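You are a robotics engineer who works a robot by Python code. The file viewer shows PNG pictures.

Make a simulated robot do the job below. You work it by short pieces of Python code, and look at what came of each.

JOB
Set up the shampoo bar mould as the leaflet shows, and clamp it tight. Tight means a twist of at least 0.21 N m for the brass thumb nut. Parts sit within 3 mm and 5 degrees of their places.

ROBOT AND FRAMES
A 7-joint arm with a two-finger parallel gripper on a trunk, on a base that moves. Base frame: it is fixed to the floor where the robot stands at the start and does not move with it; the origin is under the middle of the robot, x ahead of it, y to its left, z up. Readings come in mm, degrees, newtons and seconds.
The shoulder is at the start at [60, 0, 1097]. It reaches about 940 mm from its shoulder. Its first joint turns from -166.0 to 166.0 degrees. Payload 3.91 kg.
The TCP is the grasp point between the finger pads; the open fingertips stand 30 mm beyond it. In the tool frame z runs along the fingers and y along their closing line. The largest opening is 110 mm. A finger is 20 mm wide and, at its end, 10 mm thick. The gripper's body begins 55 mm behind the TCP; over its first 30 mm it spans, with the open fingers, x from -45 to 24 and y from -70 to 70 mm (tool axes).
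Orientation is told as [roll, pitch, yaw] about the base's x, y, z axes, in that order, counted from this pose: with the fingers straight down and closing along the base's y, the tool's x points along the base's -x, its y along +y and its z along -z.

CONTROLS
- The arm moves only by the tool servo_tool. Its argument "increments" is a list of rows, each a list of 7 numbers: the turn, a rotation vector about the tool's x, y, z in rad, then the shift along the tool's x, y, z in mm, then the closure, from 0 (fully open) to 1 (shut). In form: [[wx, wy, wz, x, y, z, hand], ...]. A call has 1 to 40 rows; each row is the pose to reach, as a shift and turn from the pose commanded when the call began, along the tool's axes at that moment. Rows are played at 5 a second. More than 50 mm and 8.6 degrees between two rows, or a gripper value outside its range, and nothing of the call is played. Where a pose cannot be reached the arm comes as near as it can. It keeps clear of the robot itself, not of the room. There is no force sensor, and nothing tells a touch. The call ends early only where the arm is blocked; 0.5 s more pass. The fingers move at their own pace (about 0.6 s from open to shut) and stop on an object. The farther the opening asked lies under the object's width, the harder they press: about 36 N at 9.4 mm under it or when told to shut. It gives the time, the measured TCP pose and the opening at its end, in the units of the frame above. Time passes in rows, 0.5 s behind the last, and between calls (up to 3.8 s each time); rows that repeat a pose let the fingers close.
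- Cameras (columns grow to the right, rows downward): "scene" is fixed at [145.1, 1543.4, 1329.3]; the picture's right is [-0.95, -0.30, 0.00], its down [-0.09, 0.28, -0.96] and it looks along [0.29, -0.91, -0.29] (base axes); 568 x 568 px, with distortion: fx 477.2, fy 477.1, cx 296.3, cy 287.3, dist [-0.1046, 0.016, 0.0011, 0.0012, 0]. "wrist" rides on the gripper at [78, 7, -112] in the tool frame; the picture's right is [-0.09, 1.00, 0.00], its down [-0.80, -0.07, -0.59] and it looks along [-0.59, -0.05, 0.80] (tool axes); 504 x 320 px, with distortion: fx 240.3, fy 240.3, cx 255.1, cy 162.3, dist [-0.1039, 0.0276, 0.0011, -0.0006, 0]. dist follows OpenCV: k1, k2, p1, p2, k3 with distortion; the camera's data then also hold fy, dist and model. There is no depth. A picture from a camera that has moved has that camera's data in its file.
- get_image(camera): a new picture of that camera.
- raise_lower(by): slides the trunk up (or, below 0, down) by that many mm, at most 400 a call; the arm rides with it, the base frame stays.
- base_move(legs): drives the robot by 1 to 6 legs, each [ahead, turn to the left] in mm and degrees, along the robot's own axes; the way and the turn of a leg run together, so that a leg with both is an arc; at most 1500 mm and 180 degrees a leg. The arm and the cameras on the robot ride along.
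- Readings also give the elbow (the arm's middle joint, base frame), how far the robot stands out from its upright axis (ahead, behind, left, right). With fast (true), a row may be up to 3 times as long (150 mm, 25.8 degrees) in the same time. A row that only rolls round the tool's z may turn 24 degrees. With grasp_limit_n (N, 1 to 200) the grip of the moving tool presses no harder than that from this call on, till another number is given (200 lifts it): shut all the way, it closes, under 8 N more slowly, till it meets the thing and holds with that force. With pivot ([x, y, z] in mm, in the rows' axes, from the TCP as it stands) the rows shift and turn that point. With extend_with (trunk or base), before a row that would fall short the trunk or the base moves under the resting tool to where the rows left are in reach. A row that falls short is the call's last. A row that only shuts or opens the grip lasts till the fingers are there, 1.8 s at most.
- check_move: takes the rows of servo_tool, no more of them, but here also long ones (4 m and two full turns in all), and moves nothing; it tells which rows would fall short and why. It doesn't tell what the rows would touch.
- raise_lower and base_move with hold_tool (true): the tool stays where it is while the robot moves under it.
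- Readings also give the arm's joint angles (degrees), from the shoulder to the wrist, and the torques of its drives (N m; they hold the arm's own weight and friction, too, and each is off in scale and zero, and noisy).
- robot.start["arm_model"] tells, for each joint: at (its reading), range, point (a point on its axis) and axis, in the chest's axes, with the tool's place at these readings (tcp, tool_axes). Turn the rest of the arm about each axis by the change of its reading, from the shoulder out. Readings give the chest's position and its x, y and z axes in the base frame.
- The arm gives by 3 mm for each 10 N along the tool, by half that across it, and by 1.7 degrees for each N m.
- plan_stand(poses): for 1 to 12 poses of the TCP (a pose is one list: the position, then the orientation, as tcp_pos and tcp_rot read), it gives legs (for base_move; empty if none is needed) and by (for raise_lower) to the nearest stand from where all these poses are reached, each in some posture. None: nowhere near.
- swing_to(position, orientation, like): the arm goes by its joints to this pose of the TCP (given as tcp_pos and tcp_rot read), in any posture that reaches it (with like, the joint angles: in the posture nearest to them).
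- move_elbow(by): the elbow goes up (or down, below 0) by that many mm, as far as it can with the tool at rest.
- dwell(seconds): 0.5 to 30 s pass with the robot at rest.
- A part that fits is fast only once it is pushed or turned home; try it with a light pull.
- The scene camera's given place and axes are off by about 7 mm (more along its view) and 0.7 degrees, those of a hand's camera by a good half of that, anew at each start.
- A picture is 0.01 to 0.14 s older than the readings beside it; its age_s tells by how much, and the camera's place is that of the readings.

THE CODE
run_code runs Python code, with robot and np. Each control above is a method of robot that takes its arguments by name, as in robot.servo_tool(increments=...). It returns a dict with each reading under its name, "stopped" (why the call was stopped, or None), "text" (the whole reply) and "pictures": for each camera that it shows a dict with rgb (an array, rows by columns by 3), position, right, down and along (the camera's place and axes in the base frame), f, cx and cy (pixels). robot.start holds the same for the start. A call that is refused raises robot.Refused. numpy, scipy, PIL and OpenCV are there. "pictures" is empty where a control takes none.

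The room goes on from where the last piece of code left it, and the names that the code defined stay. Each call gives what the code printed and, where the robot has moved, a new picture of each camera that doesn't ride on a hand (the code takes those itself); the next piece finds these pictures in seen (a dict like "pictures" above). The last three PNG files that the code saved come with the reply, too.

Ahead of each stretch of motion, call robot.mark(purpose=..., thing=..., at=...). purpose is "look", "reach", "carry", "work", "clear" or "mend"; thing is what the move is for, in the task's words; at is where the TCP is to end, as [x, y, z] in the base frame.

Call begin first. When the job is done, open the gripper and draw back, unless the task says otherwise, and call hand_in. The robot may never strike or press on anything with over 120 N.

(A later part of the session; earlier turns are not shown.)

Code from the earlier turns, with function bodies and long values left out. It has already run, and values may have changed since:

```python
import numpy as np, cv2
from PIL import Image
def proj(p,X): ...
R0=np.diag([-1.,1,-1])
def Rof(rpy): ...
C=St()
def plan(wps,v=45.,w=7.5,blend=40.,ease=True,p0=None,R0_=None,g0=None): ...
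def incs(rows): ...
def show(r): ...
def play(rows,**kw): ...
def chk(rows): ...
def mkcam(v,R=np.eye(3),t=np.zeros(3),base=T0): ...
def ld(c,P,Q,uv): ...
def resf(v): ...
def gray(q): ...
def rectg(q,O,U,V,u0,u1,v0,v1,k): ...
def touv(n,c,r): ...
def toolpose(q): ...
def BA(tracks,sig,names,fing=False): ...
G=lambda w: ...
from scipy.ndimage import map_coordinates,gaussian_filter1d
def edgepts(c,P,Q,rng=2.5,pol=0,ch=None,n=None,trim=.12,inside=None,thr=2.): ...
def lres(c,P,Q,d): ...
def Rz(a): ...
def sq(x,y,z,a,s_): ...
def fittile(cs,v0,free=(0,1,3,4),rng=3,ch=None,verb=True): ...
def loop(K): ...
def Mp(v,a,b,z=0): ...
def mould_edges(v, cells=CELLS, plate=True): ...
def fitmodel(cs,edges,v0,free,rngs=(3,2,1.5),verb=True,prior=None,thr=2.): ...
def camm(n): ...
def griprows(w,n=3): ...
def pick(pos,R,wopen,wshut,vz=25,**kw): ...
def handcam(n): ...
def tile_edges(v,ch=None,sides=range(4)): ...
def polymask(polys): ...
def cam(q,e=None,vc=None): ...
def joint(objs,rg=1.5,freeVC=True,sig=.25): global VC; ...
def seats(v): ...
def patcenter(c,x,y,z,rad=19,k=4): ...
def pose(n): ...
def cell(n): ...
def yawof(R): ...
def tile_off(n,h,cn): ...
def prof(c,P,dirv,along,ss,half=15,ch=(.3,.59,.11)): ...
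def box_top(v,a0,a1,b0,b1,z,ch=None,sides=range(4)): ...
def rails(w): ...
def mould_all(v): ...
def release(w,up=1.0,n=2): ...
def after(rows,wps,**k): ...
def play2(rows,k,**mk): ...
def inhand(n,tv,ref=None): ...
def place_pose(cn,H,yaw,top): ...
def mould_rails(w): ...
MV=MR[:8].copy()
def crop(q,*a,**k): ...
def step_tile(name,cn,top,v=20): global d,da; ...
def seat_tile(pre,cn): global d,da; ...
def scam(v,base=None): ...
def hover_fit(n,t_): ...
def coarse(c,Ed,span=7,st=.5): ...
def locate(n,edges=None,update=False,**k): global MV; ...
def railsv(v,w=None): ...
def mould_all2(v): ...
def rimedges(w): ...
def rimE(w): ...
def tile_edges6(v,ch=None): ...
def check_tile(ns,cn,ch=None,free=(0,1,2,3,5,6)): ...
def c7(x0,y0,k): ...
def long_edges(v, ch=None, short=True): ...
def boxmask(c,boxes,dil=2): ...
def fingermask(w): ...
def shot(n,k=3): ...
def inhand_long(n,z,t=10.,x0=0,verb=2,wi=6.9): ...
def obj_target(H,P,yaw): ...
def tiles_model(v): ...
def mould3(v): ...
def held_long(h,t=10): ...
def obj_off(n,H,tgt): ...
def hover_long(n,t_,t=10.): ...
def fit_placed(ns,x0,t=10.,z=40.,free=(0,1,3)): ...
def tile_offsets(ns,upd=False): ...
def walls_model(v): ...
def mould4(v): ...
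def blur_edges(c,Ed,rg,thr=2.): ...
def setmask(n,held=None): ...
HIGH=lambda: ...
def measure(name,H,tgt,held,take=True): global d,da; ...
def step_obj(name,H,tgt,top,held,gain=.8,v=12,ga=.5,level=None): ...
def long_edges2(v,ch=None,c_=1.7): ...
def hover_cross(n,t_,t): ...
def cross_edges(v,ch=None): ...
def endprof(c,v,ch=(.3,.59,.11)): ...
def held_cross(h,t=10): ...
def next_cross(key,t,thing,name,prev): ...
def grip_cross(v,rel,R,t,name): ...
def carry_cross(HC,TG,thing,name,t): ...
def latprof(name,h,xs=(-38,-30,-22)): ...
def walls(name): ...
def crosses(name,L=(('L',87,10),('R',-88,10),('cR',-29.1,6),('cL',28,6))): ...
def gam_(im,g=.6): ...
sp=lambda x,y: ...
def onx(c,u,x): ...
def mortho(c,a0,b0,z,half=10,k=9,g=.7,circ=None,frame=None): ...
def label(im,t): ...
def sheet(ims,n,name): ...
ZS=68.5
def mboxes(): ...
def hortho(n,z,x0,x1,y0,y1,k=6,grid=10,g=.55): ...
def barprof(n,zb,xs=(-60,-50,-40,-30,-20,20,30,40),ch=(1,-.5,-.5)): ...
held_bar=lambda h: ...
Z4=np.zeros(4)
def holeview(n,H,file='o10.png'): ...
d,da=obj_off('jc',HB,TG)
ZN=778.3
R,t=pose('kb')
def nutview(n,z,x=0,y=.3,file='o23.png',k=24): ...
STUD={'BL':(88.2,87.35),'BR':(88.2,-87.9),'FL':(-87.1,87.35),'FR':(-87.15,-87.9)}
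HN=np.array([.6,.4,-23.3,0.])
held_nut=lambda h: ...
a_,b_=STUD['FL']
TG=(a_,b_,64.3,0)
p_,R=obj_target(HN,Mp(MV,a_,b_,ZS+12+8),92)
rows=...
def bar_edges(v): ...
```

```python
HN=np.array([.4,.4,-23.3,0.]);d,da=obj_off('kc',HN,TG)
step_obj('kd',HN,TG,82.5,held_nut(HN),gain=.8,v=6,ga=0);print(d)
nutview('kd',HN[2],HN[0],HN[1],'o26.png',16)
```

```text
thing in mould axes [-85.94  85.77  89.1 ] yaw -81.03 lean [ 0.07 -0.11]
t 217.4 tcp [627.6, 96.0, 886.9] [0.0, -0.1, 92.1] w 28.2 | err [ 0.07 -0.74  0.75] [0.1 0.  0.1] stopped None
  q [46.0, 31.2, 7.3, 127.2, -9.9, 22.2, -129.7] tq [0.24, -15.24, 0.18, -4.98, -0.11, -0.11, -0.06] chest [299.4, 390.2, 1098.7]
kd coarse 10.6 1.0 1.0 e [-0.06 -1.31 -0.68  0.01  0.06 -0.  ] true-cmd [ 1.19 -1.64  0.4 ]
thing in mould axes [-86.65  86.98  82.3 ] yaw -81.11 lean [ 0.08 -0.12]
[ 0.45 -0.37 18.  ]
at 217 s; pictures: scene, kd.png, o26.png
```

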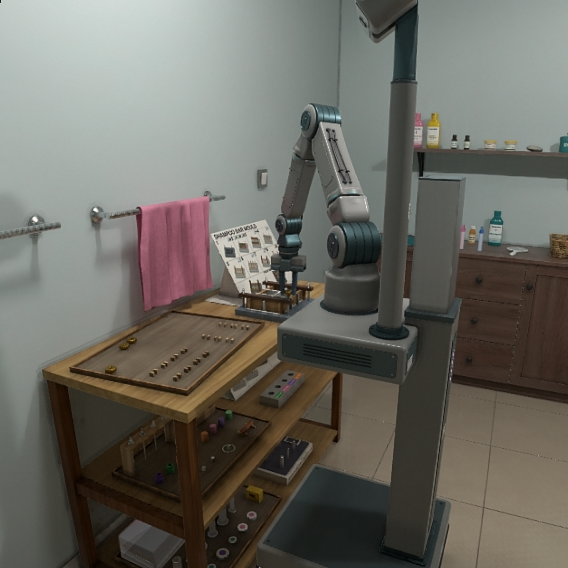

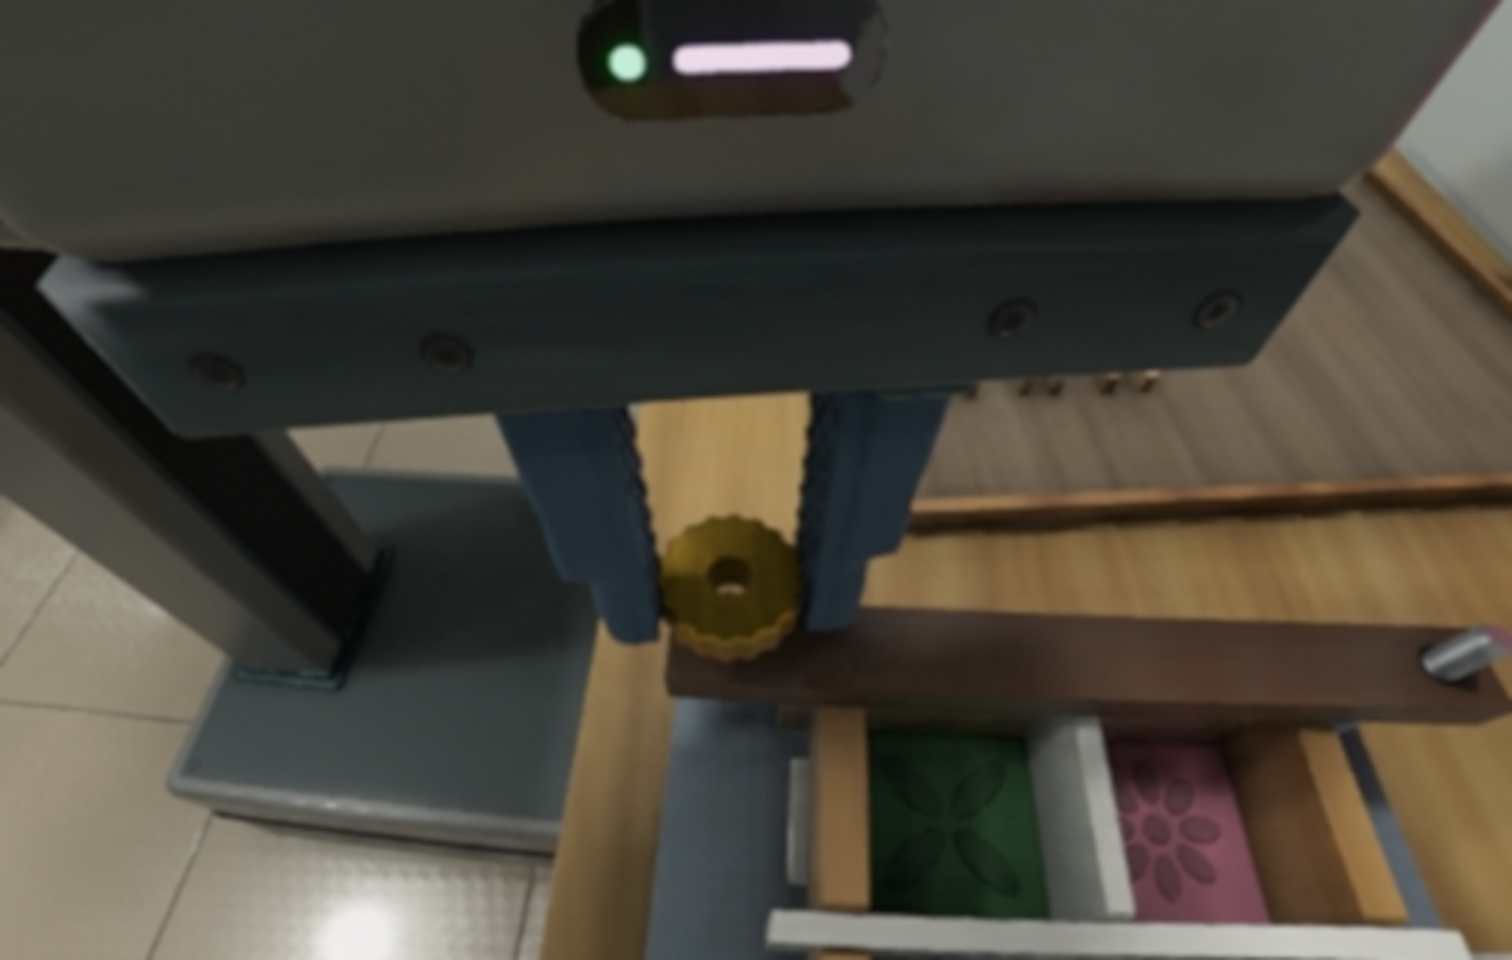

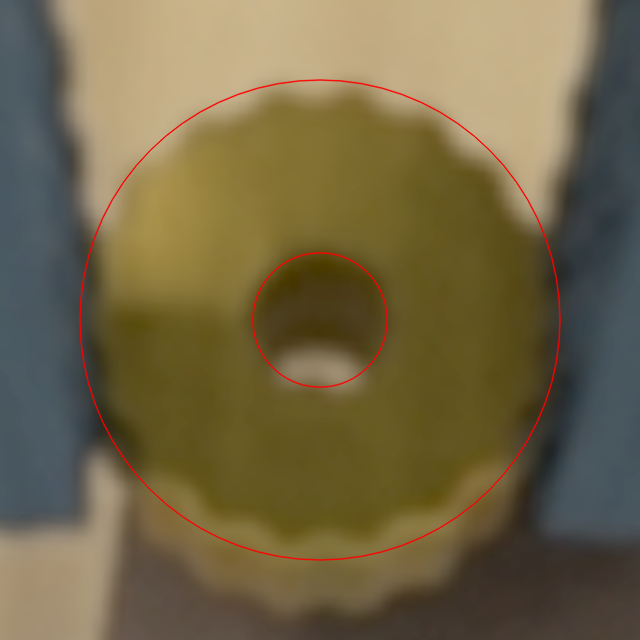

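```python
step_obj('ke',HN,TG,76.3,held_nut(HN),gain=.6,v=4,ga=0);print(d)
nutview('ke',HN[2],HN[0],HN[1],'o27.png',16)
```

```text
t 218.4 tcp [628.1, 97.3, 881.7] [0.1, -0.1, 92.1] w 28.2 | err [0.81 0.31 1.55] [0.1 0.1 0.1] stopped None
  q [45.5, 32.1, 7.0, 127.2, -10.2, 21.4, -129.2] tq [-0.74, -15.03, 1.42, -4.58, 0.03, -0.34, -0.1] chest [299.0, 390.2, 1098.8]
ke coarse 11.2 1.5 0.5 e [-0.83 -1.48 -0.83  0.01  0.11 -0.03] true-cmd [ 0.98 -0.91  1.16]
thing in mould axes [-87.27  87.9   77.06] yaw -81.12 lean [ 0.21 -0.11]
[-0.17  0.55 12.76]
at 218 s; pictures: scene, ke.png, o27.png
```

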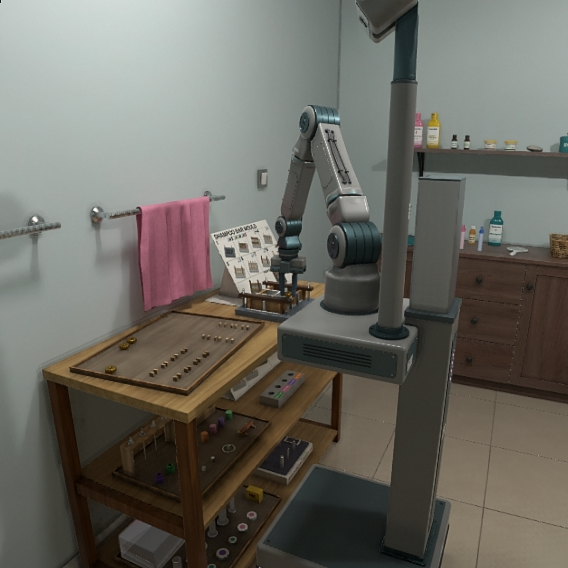

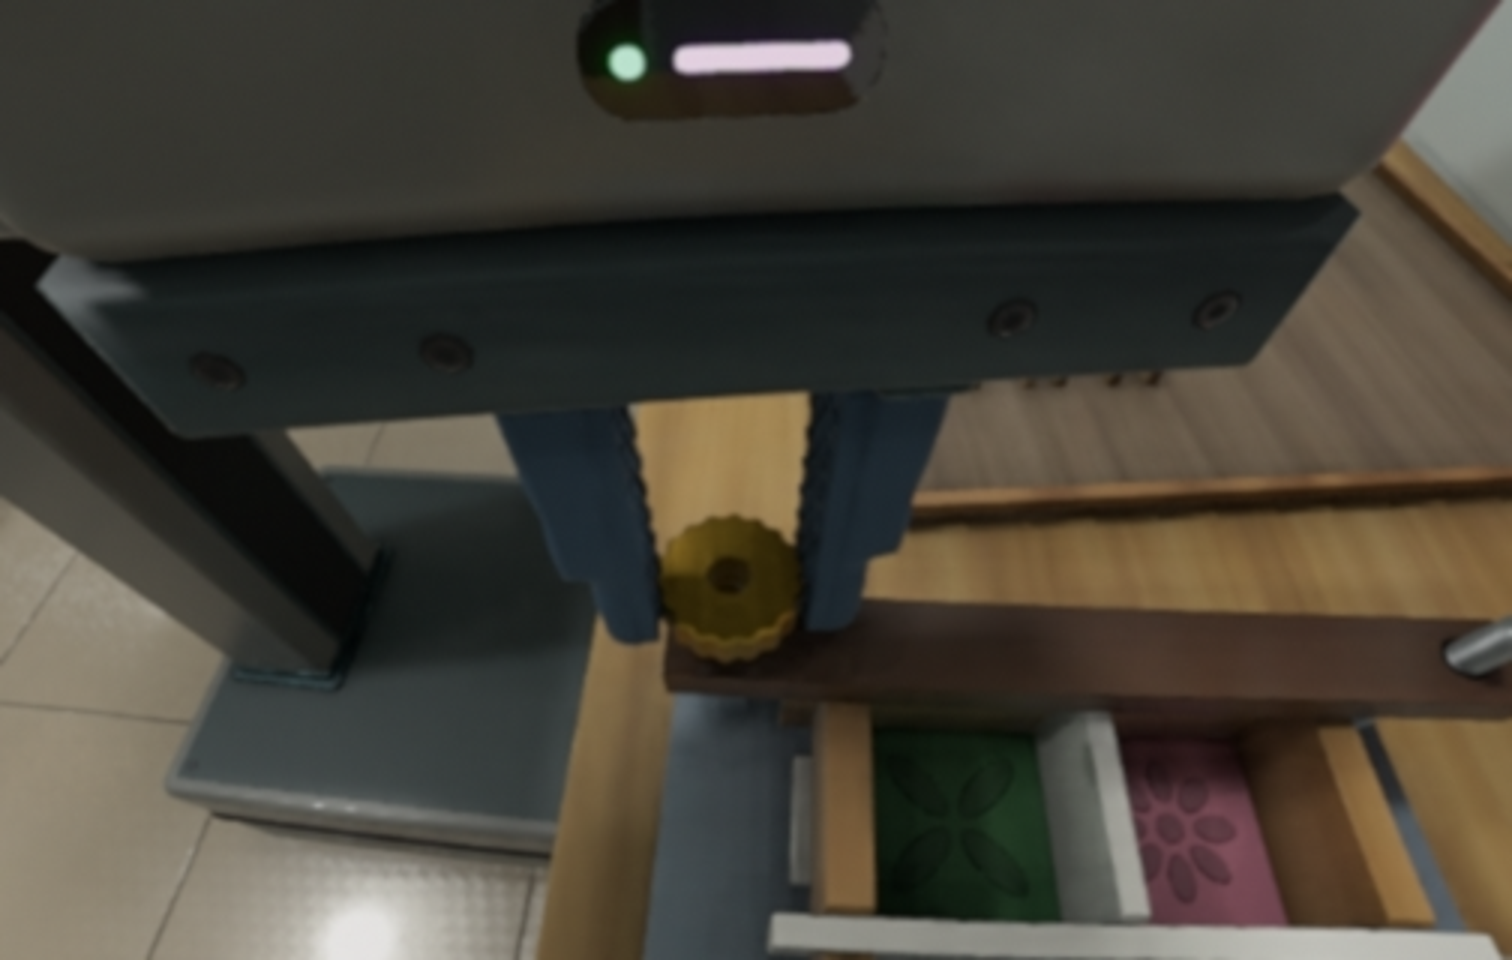

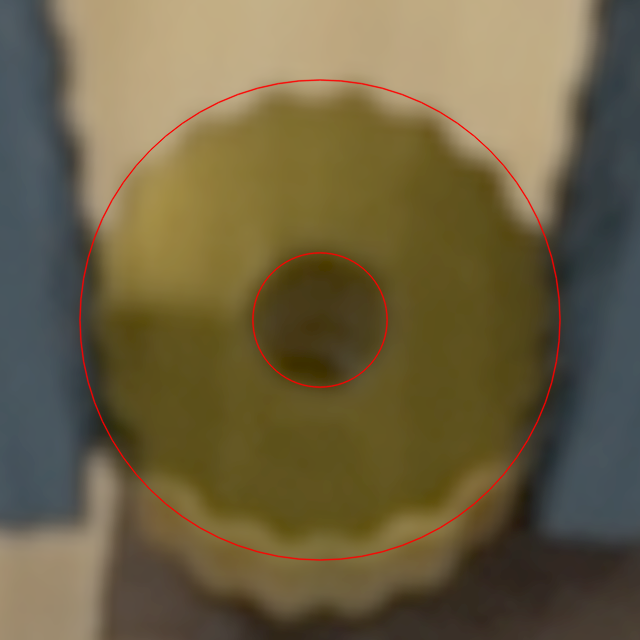

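```python
C.yaw=yawof(C.R)
def roll_rows(p0,yaw0,dyaw,dp,g0,g1=None,step=22.,ease=True):
    n=int(np.ceil(abs(dyaw)/step+(.9 if ease else 0)));w=np.ones(n)
    if ease and n>2: w[0]=w[-1]=.55
    f=np.cumsum(w)/w.sum()
    return [(np.array(p0)+np.array(dp)*s,Rof([0,0,yaw0+dyaw*s]),g0 if g1 is None else g1) for s in f]
robot.mark(purpose='work',thing='brass thumb nut',at=(C.p-[0,0,13]).tolist())
rows=roll_rows(C.p,C.yaw,-270,[0,-.3,-3],1.)
print(np.round(incs(rows),2)[[0,1,8,-1]]);chk(rows)
r=play(rows,grasp_limit_n=20);C.yaw-=270
measure('kf',HN,TG,held_nut(HN));print(d)
nutview('kf',HN[2],HN[0],HN[1],'o28.png',16)
```

```text
[[ 0.    0.    0.2   0.01  0.    0.13  1.  ]
 [ 0.    0.    0.56  0.04  0.    0.35  1.  ]
 [ 0.    0.    3.08  0.2   0.01  1.96  1.  ]
 [-0.   -0.   -1.57  0.3   0.01  3.    1.  ]]
would fall short: row 10, 11, 12, 13 (row 10: joint 7 at its end (1 is at the shoulder); short by 1.0 mm and 62.0 degrees; another posture of the arm reaches the last pose; with extend_with the robot looks for a place from which the rows are in reach)
t 221.6 tcp [627.7, 96.9, 877.7] [-0.2, -0.2, -178.0] w 28.5 | err [0.41 0.21 0.55] [ 0.19  0.21 -0.  ] stopped None
  q [-4.8, 47.8, -54.1, 127.3, 65.3, 41.2, 74.0] tq [-0.02, -14.32, -4.86, -4.23, 0.19, -0.07, -0.11] chest [299.3, 390.1, 1098.2]
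kf coarse 7.4 0.0 2.0 e [ 0.4  -2.12  0.61  0.03  0.04  0.11] true-cmd [ 1.33 -0.27  0.6 ]
thing in mould axes [-86.85  87.51  73.5 ] yaw 8.95 lean [ 0.25 -0.17]
[0.25 0.16 9.2 ]
at 222 s; pictures: scene, kf.png, o28.png
```

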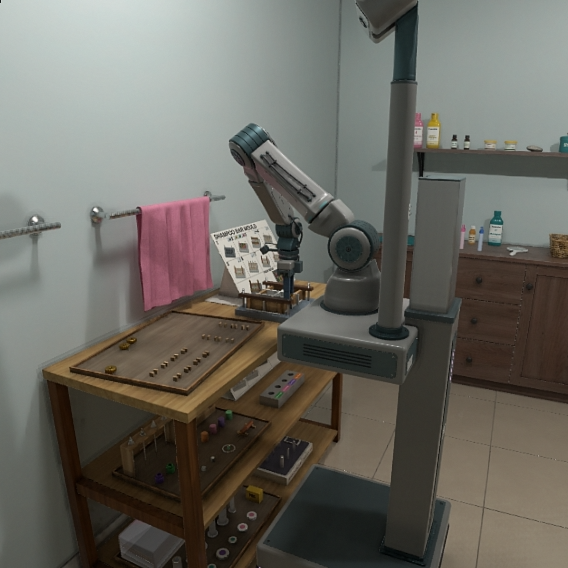

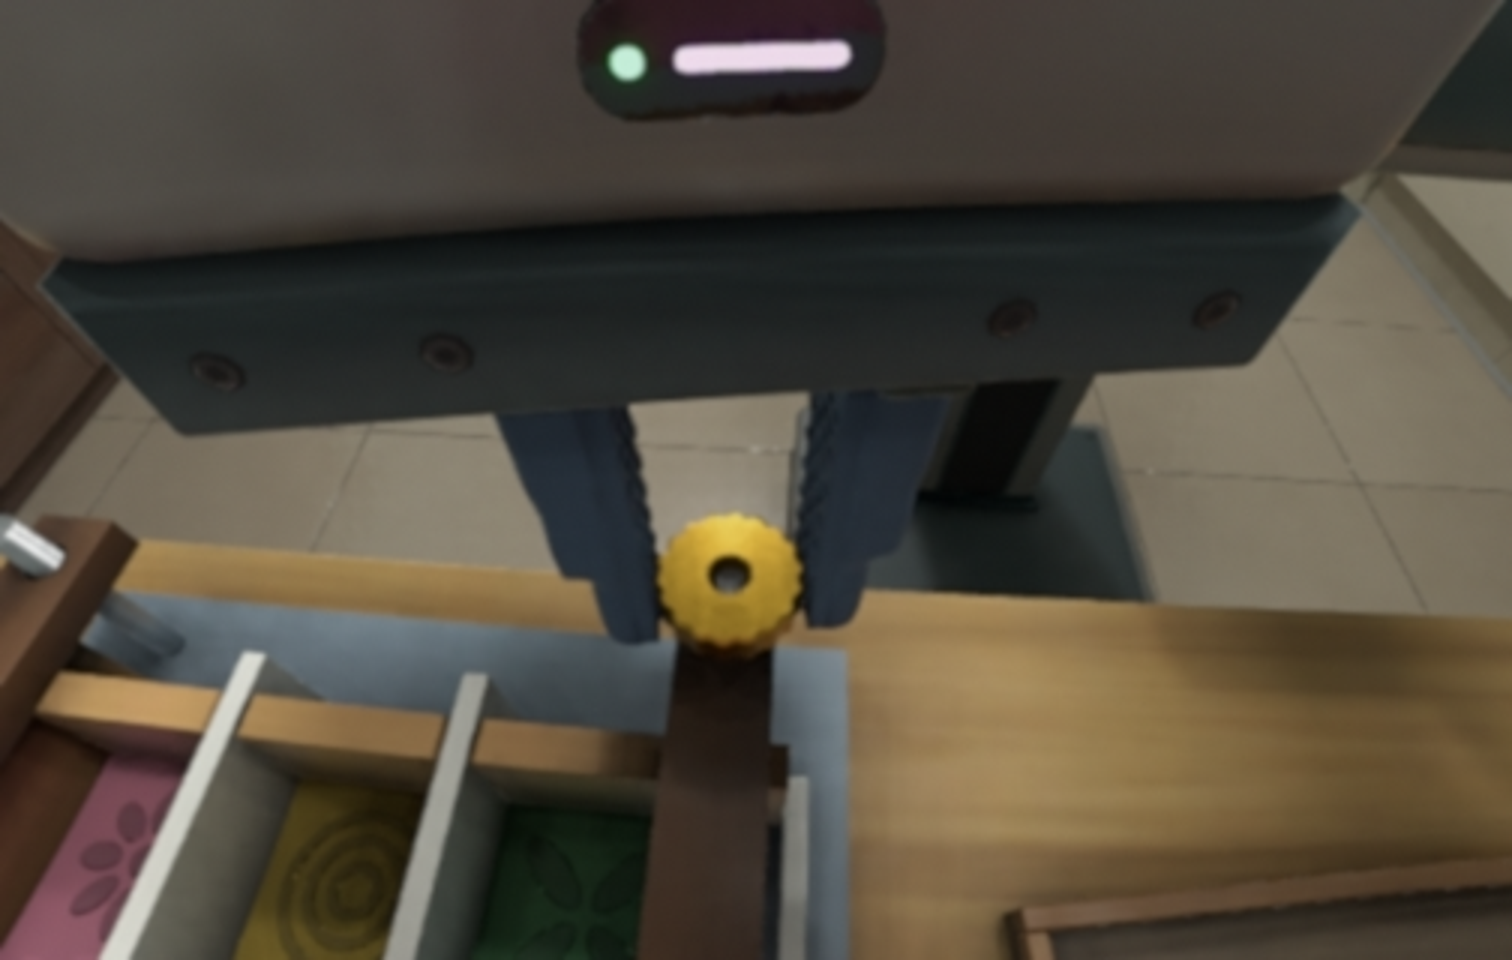

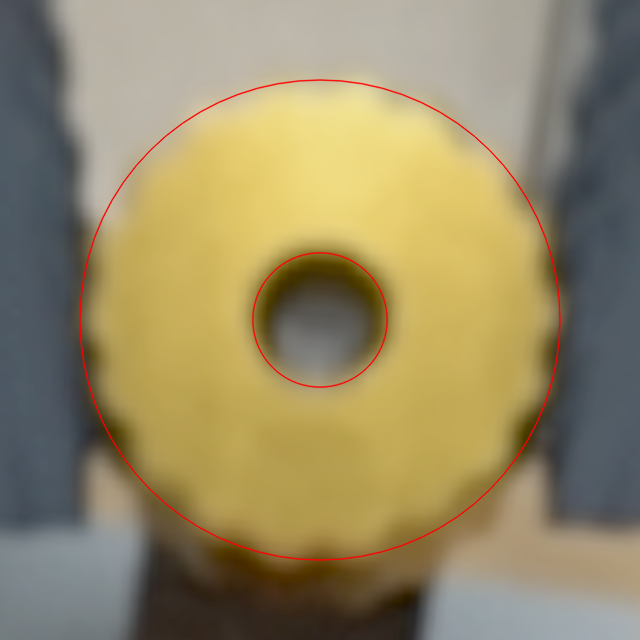

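```python
def incs_roll(rows):
    I=np.array(incs(rows));a=np.unwrap(np.r_[0,I[:,2]])[1:]
    if np.abs(I[:,:2]).max()<.02: I[:,2]=a;I[:,:2]=0
    return I.tolist()
def playr(rows,**kw):
    r=robot.servo_tool(increments=incs_roll(rows),**kw);C.last=r;C.p,C.R,C.g=rows[-1];show(r)
    if r['stopped'] or 'short' in r['text']: print(r['text'])
    return r
rows=roll_rows(C.p,C.yaw,-90,[0,0,-1.5],1.)
print(robot.check_move(increments=incs_roll(rows))['text'])
r=playr(rows);C.yaw-=90
measure('kg',HN,TG,held_nut(HN));print(d)
nutview('kg',HN[2],HN[0],HN[1],'o29.png',16)
```

```text
every row is in reach
t 223.0 tcp [627.8, 97.9, 875.6] [-0.1, 0.1, 91.9] w 28.5 | err [ 0.51  1.21 -0.05] [-0.1 -0.1 -0.1] stopped None
  q [-11.9, 57.4, -64.7, 127.5, 74.8, 52.2, 158.2] tq [-0.06, -14.49, -6.72, -3.2, 0.01, -0.1, -0.12] chest [299.4, 390.2, 1098.5]
kg coarse 6.7 1.5 0.0 e [-1.14 -1.48  0.37 -0.01  0.06 -0.02] true-cmd [ 0.51 -0.61  0.08]
thing in mould axes [-87.61  87.77  71.48] yaw -81.28 lean [-0.1   0.08]
[-0.51  0.42  7.18]
at 223 s; pictures: scene, kg.png, o29.png
```

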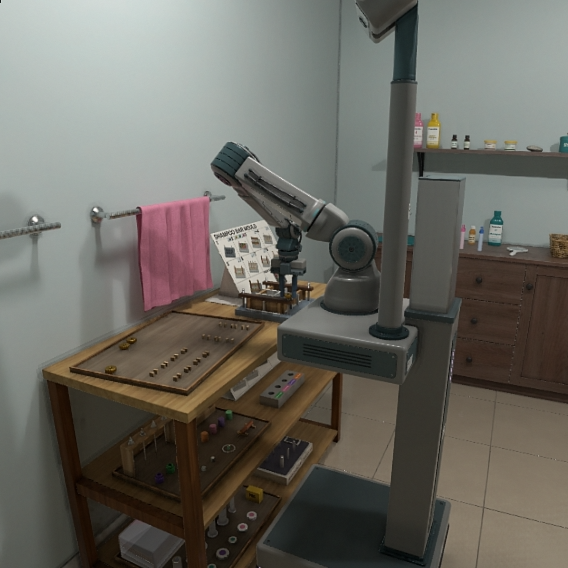

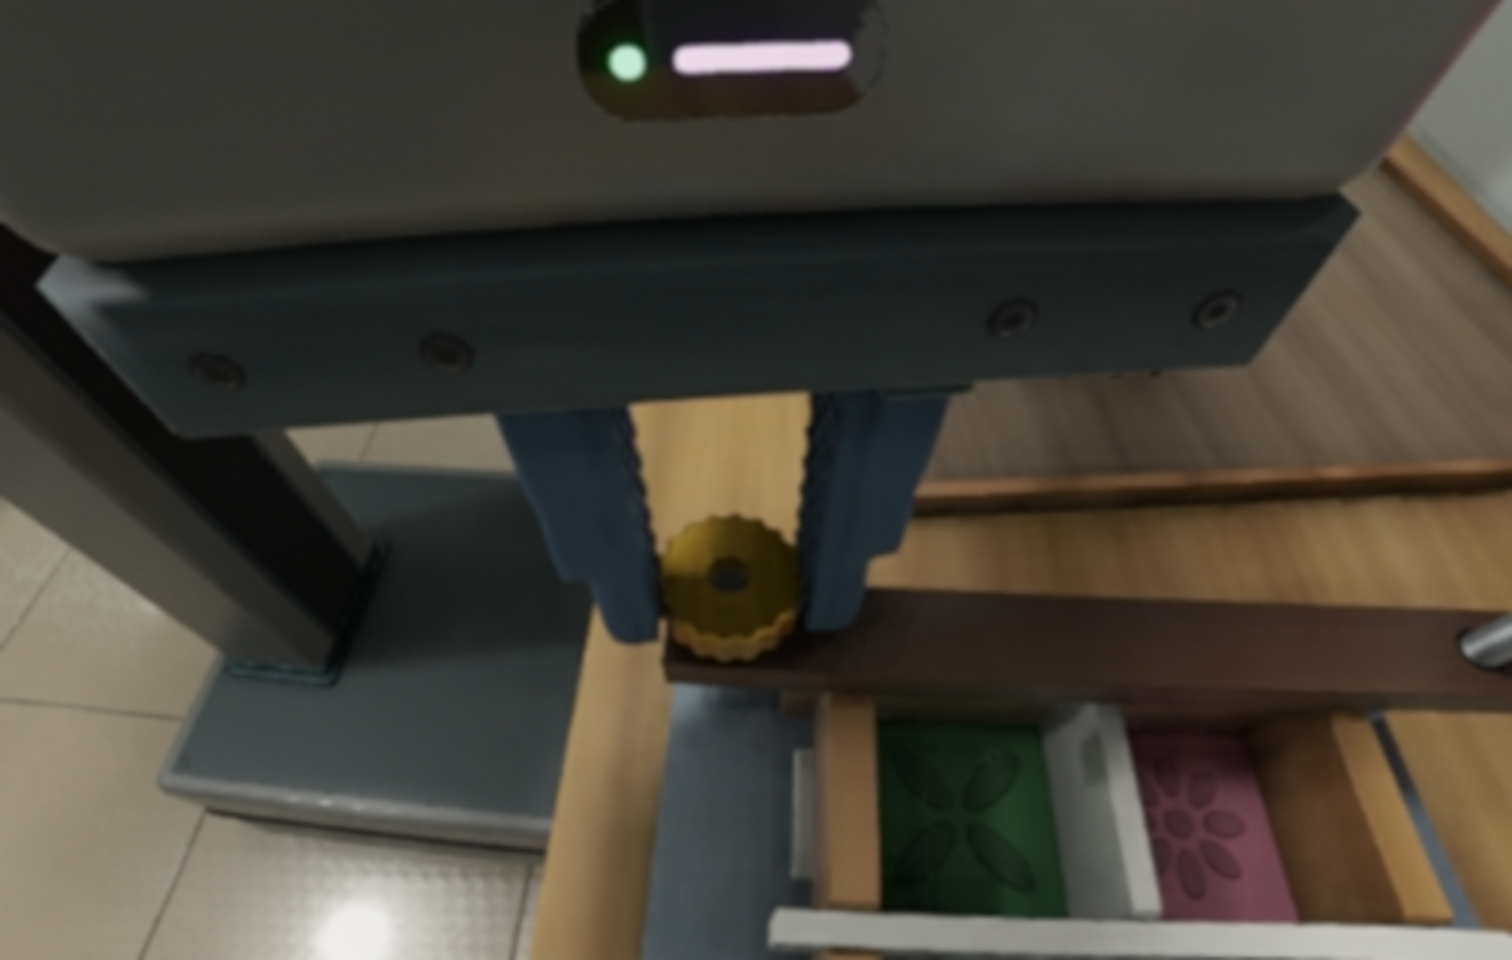

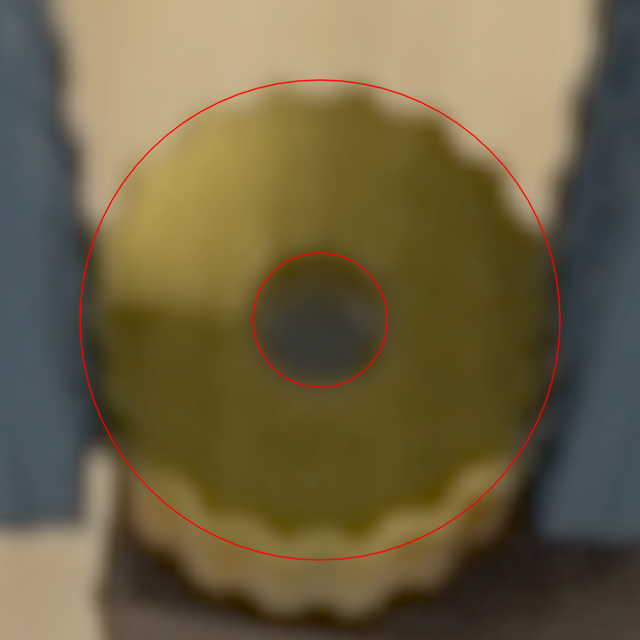

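```python
rows=[(C.p,C.R,G(40))]+roll_rows(C.p,C.yaw,360,[0,0,0],G(40),step=23.5)
r=playr(rows);C.yaw+=360
measure('kh',HN,TG,held_nut(HN));print(d)
nutview('kh',HN[2],HN[0],HN[1],'o30.png',16)
```

```text
t 227.3 tcp [628.0, 97.5, 876.1] [0.1, 0.2, 92.4] w 40.3 | err [0.71 0.81 0.45] [-0.2   0.09  0.4 ] stopped None
  q [43.7, 32.6, 4.8, 127.4, -8.2, 20.2, -131.2] tq [0.61, -15.28, 0.49, -4.46, -0.13, -0.07, -0.07] chest [299.4, 390.2, 1098.8]
kh coarse 13.3 1.5 0.5 e [-1.06 -1.63 -0.07 -0.    0.07 -0.02] true-cmd [ 0.61 -1.04  0.92]
thing in mould axes [-87.54  87.28  72.32] yaw -80.89 lean [0.12 0.24]
[-0.44 -0.07  8.02]
at 227 s; pictures: scene, kh.png, o30.png
```

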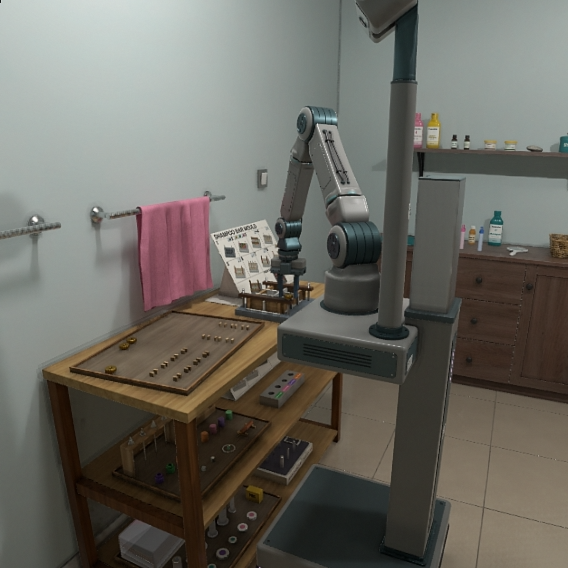

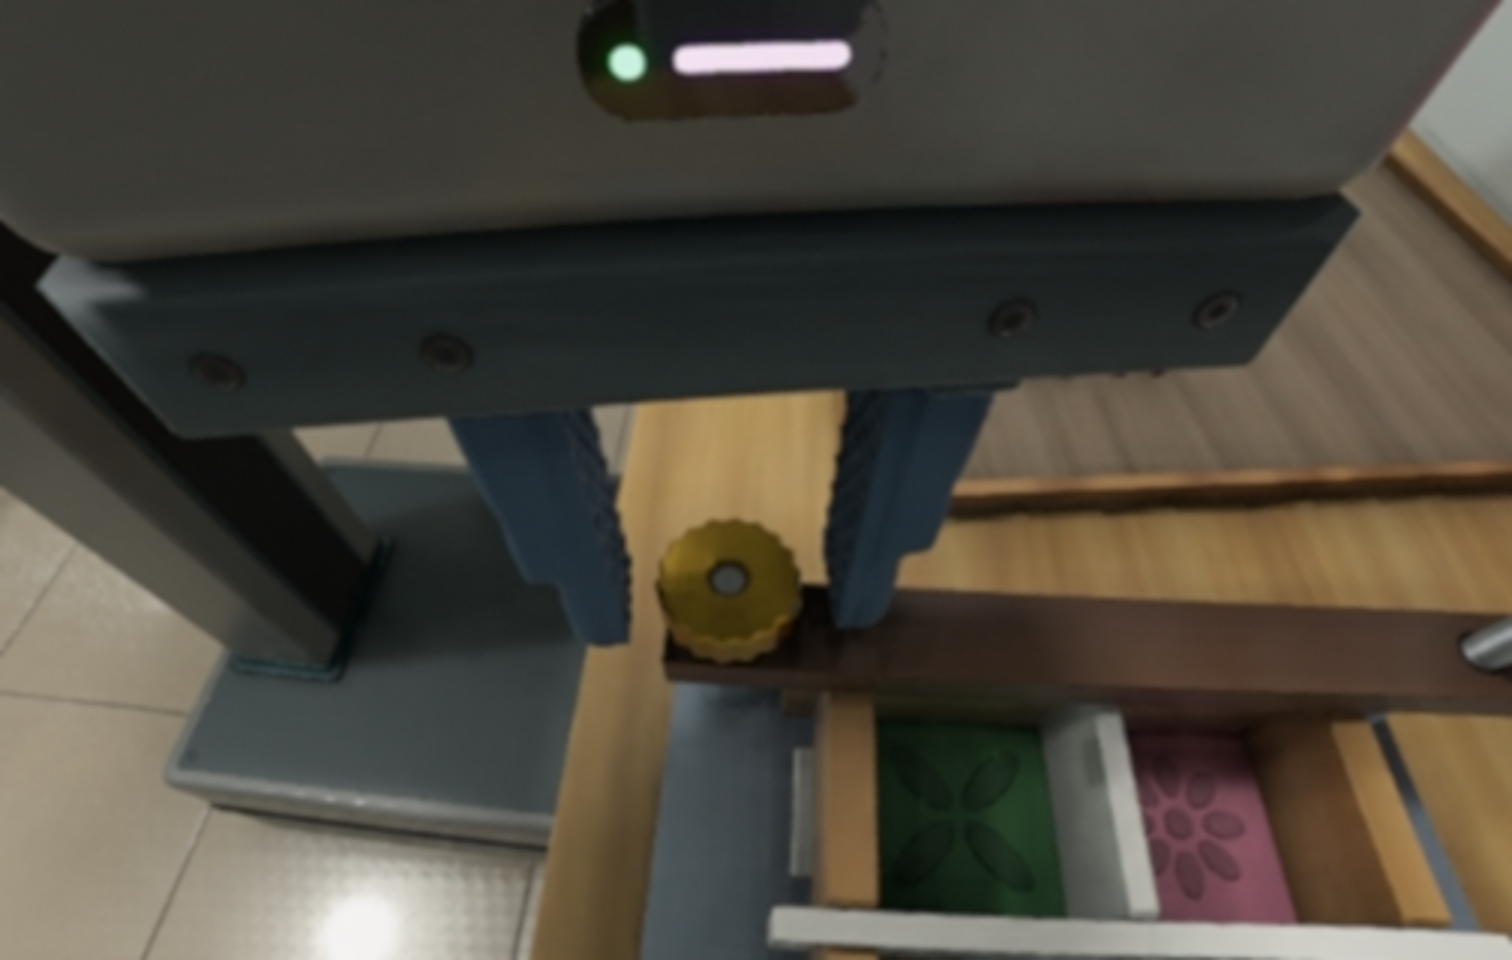

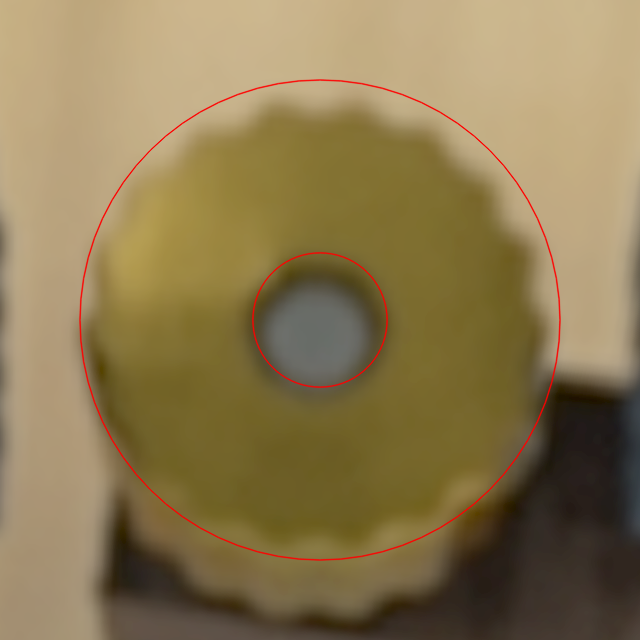

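```python
p0=C.p+[0,0,-.7]
rows=[(p0,C.R,G(40)),(p0,C.R,1.),(p0,C.R,1.)]+roll_rows(p0,C.yaw,-360,[0,0,-5],1.,step=23.5)
r=playr(rows,grasp_limit_n=12);C.yaw-=360
measure('ki',HN,TG,held_nut(HN));print(d)
nutview('ki',HN[2],HN[0],HN[1],'o31.png',16)
```

```text
t 232.4 tcp [627.5, 97.2, 872.6] [-0.1, -0.2, 91.8] w 28.6 | err [0.21 0.51 2.65] [ 0.2  -0.09 -0.2 ] stopped None
  q [-11.5, 58.1, -64.4, 127.2, 75.4, 52.4, 157.9] tq [0.18, -13.24, -5.7, -3.49, 0.18, -0.4, 0.01] chest [298.2, 390.3, 1098.5]
ki coarse 6.8 1.0 0.5 e [ 0.03 -1.58 -0.15 -0.    0.05 -0.  ] true-cmd [ 0.82 -1.05  2.73]
thing in mould axes [-87.29  87.47  68.43] yaw -81.39 lean [ 0.02 -0.18]
[-0.19  0.12  4.13]
at 232 s; pictures: scene, ki.png, o31.png
```

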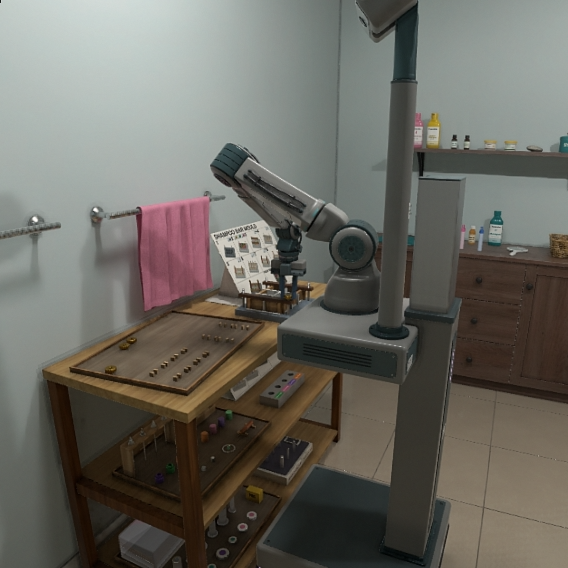

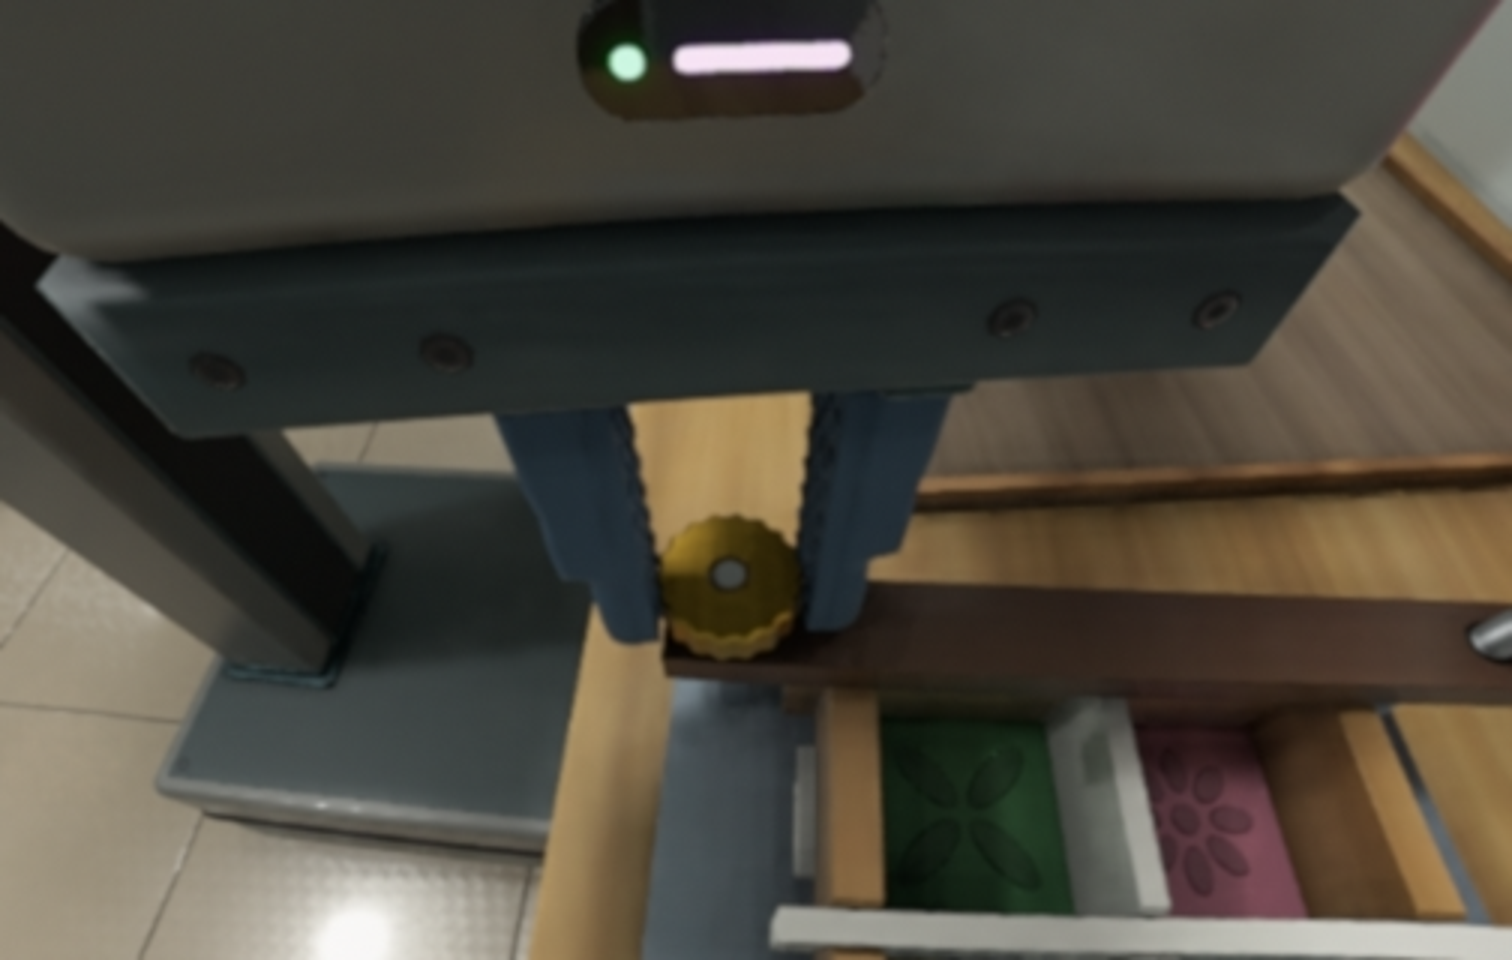

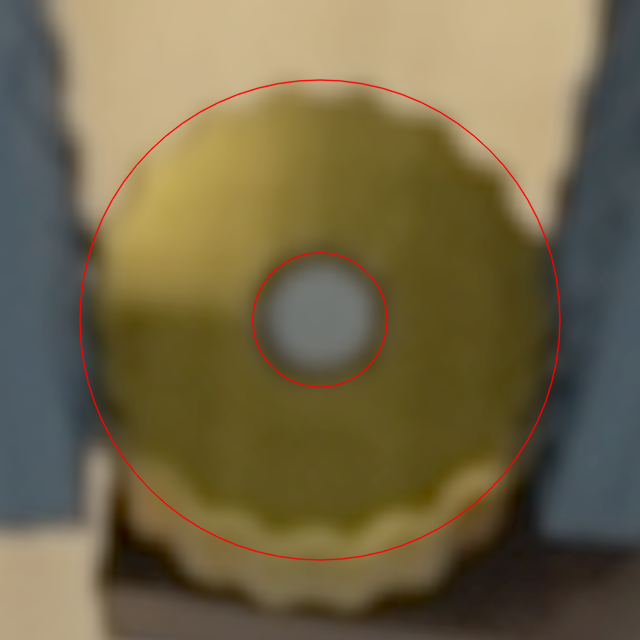

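```python
def restroke(dz0,back,fwd,dz,lim=None,wo=40,dxy=(0,0)):
    p0=C.p+[dxy[0],dxy[1],dz0];y0=C.yaw
    rows=[(C.p+[0,0,max(dz0,0)],C.R,C.g)]*(dz0>1.2)
    rows+=[((rows[-1][0] if rows else C.p),C.R,G(wo))]
    rows+=roll_rows(rows[-1][0],y0,back,p0-rows[-1][0],G(wo),step=23.5)
    R1=rows[-1][1];rows+=[(p0,R1,1.)]*2
    if fwd: rows+=roll_rows(p0,y0+back,-fwd,[0,0,dz],1.,step=23.5)
    print(len(rows),'rows');assert len(rows)<=40
    r=playr(rows,**({} if lim is None else dict(grasp_limit_n=lim)));C.yaw=y0+back-fwd;return r
r=restroke(2.4,360,360,-3.0,12)
measure('kj',HN,TG,held_nut(HN));print(d)
nutview('kj',HN[2],HN[0],HN[1],'o32.png',16)
```

```text
38 rows
t 241.8 tcp [627.1, 96.4, 870.9] [-0.2, 0.1, 91.7] w 28.6 | err [-0.19 -0.29  1.55] [-0.09 -0.2  -0.3 ] stopped None
  q [-11.4, 58.1, -64.3, 127.3, 75.8, 52.1, 157.5] tq [0.43, -13.13, -5.56, -3.11, 0.34, -0.11, -0.02] chest [299.2, 391.0, 1096.7]
kj coarse 6.8 1.0 0.5 e [-0.13 -2.13 -0.65 -0.    0.09 -0.01] true-cmd [ 0.79 -1.71  1.28]
thing in mould axes [-87.18  86.7   66.38] yaw -81.41 lean [-0.15  0.1 ]
[-0.08 -0.65  2.08]
at 242 s; pictures: scene, kj.png, o32.png
```

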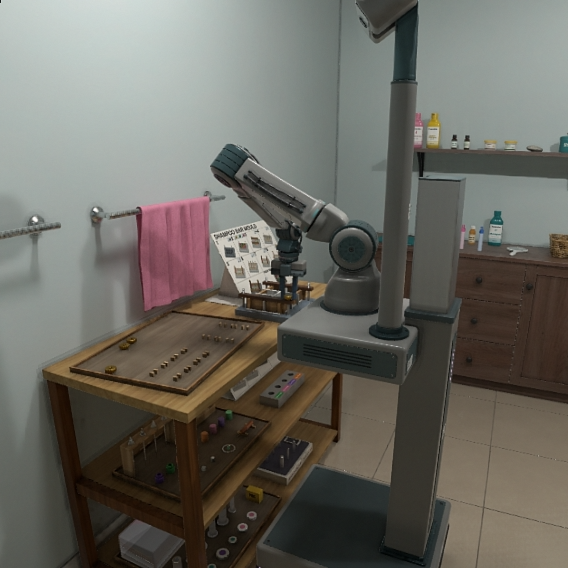

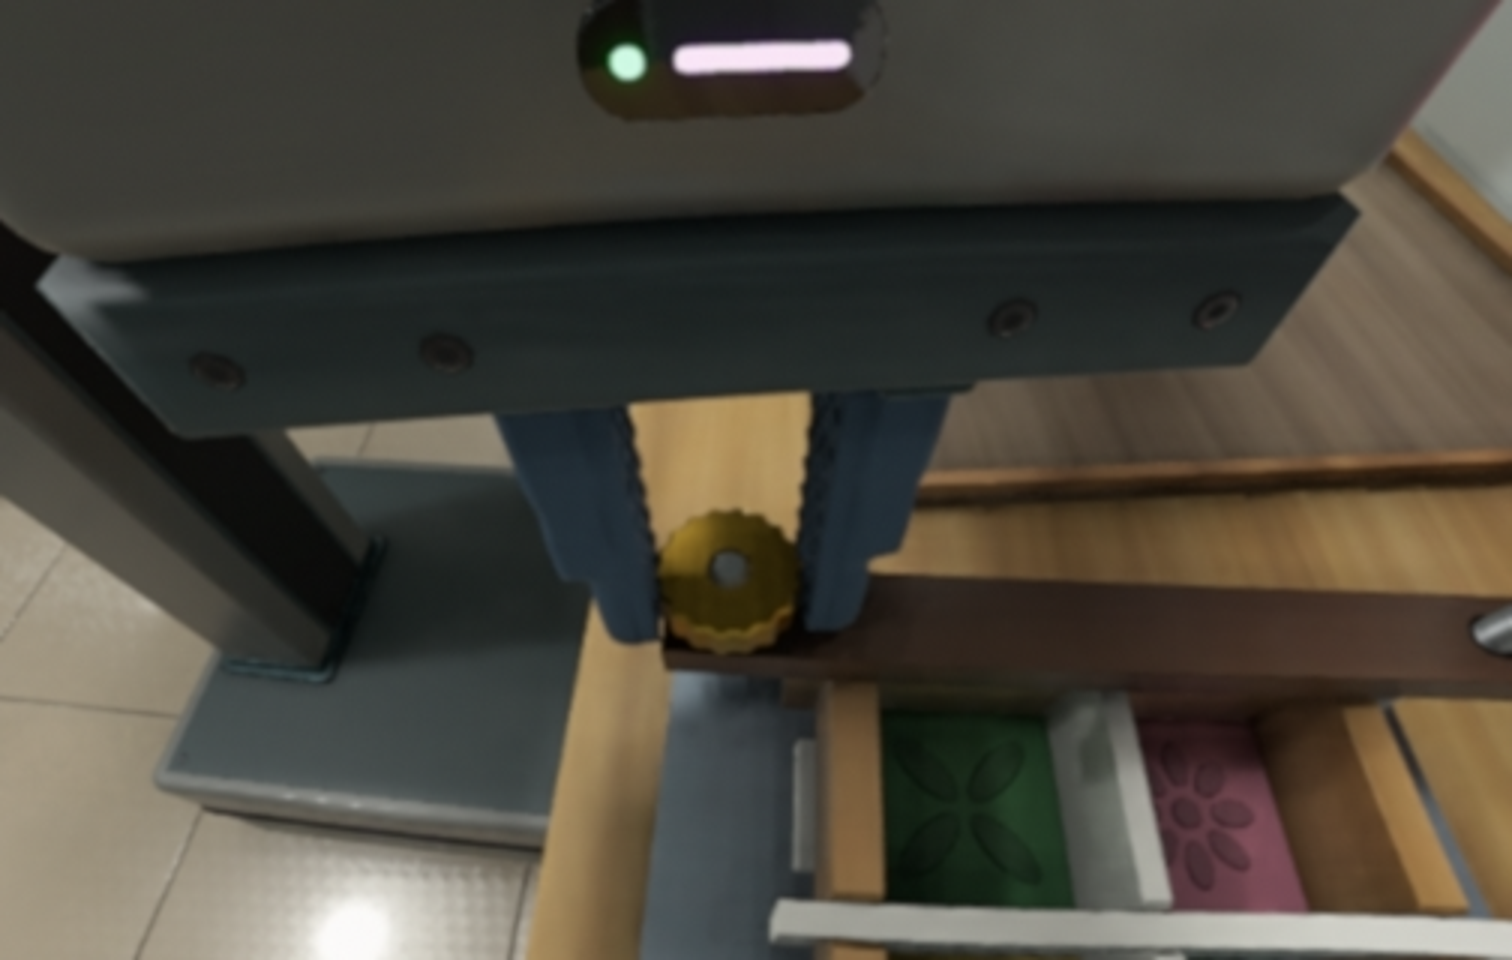

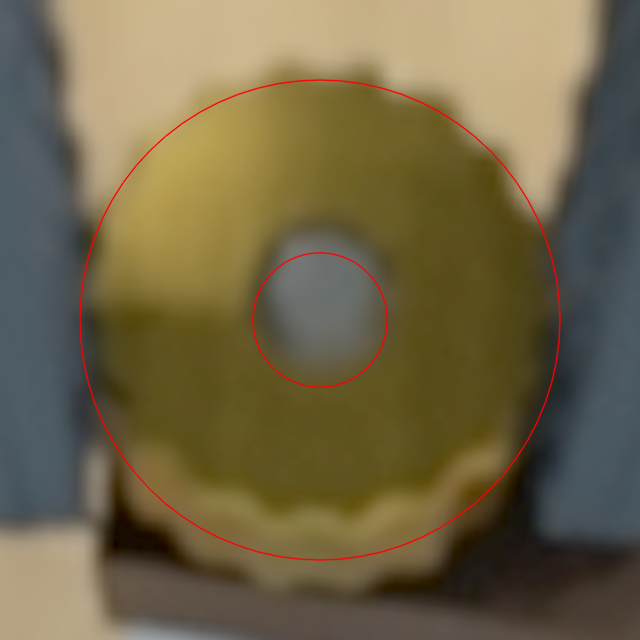

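```python
def nutfit(n,z=-23.3,x0=1.,y0=.4,verb=True):
    """apparent centre of the nut's top in the plane z of the hand frame, from its far rim; and the stud's far edge"""
    hc=handcam(n);img=hc['rgb'].astype('f4');chb=img@np.array([-.5,-.5,1.]);blue=img[...,2]
    rs=np.arange(11.5,17.5,.1);pts=[]
    for th in np.radians(np.arange(-50,50.1,2)):
        e=np.array([np.cos(th),np.sin(th),0]);u=proj(hc,np.array([x0,y0,z])+rs[:,None]*e)
        pr=map_coordinates(blue,[u[:,1],u[:,0]],order=3);g=np.abs(np.gradient(pr));w=np.clip(g-.5*g.max(),0,None);pts.append((th,(w*rs).sum()/w.sum()))
    pts=np.array(pts);far=x0+np.mean(pts[:,1]-14.)/np.mean(np.cos(pts[:,0]))
    ss=np.arange(-8,10,.25);pr=prof(hc,[0,y0,z],[1,0,0],[0,1,0],ss,1,(0,0,1))
    h=(pr.max()+pr[-4:].mean())/2;i=np.where(pr>h)[0];a,b=i[0],i[-1]
    f=lambda i,j:ss[i]+(ss[j]-ss[i])*(h-pr[i])/(pr[j]-pr[i])
    lo,hi=f(a-1,a),f(b,b+1)
    if verb: print(n,'nut centre',round(far,2),'stud span',round(lo,2),round(hi,2),'stud far edge - nut',round(hi-far,2))
    return far,lo,hi
for n in ('kd','ke','kg','kh','ki','kj'):
    try: nutfit(n)
    except Exception as e: print(n,e)
sheet([label(mortho(cam(n),*STUD['FL'],52.3,26,9,.5),n) for n in ('kg','kh','ki','kj')],2,'o33.png')
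```

```text
kd nut centre 0.71 stud span -3.6 -1.83 stud far edge - nut -2.54
ke nut centre 0.72 stud span 5.95 8.54 stud far edge - nut 7.82
kg nut centre 0.92 stud span -2.47 0.2 stud far edge - nut -0.72
kh nut centre -0.23 stud span -3.56 2.03 stud far edge - nut 2.26
ki nut centre 0.89 stud span -2.19 3.56 stud far edge - nut 2.67
kj nut centre 2.26 stud span -1.8 5.62 stud far edge - nut 3.36
at 242 s; pictures: o33.png
```

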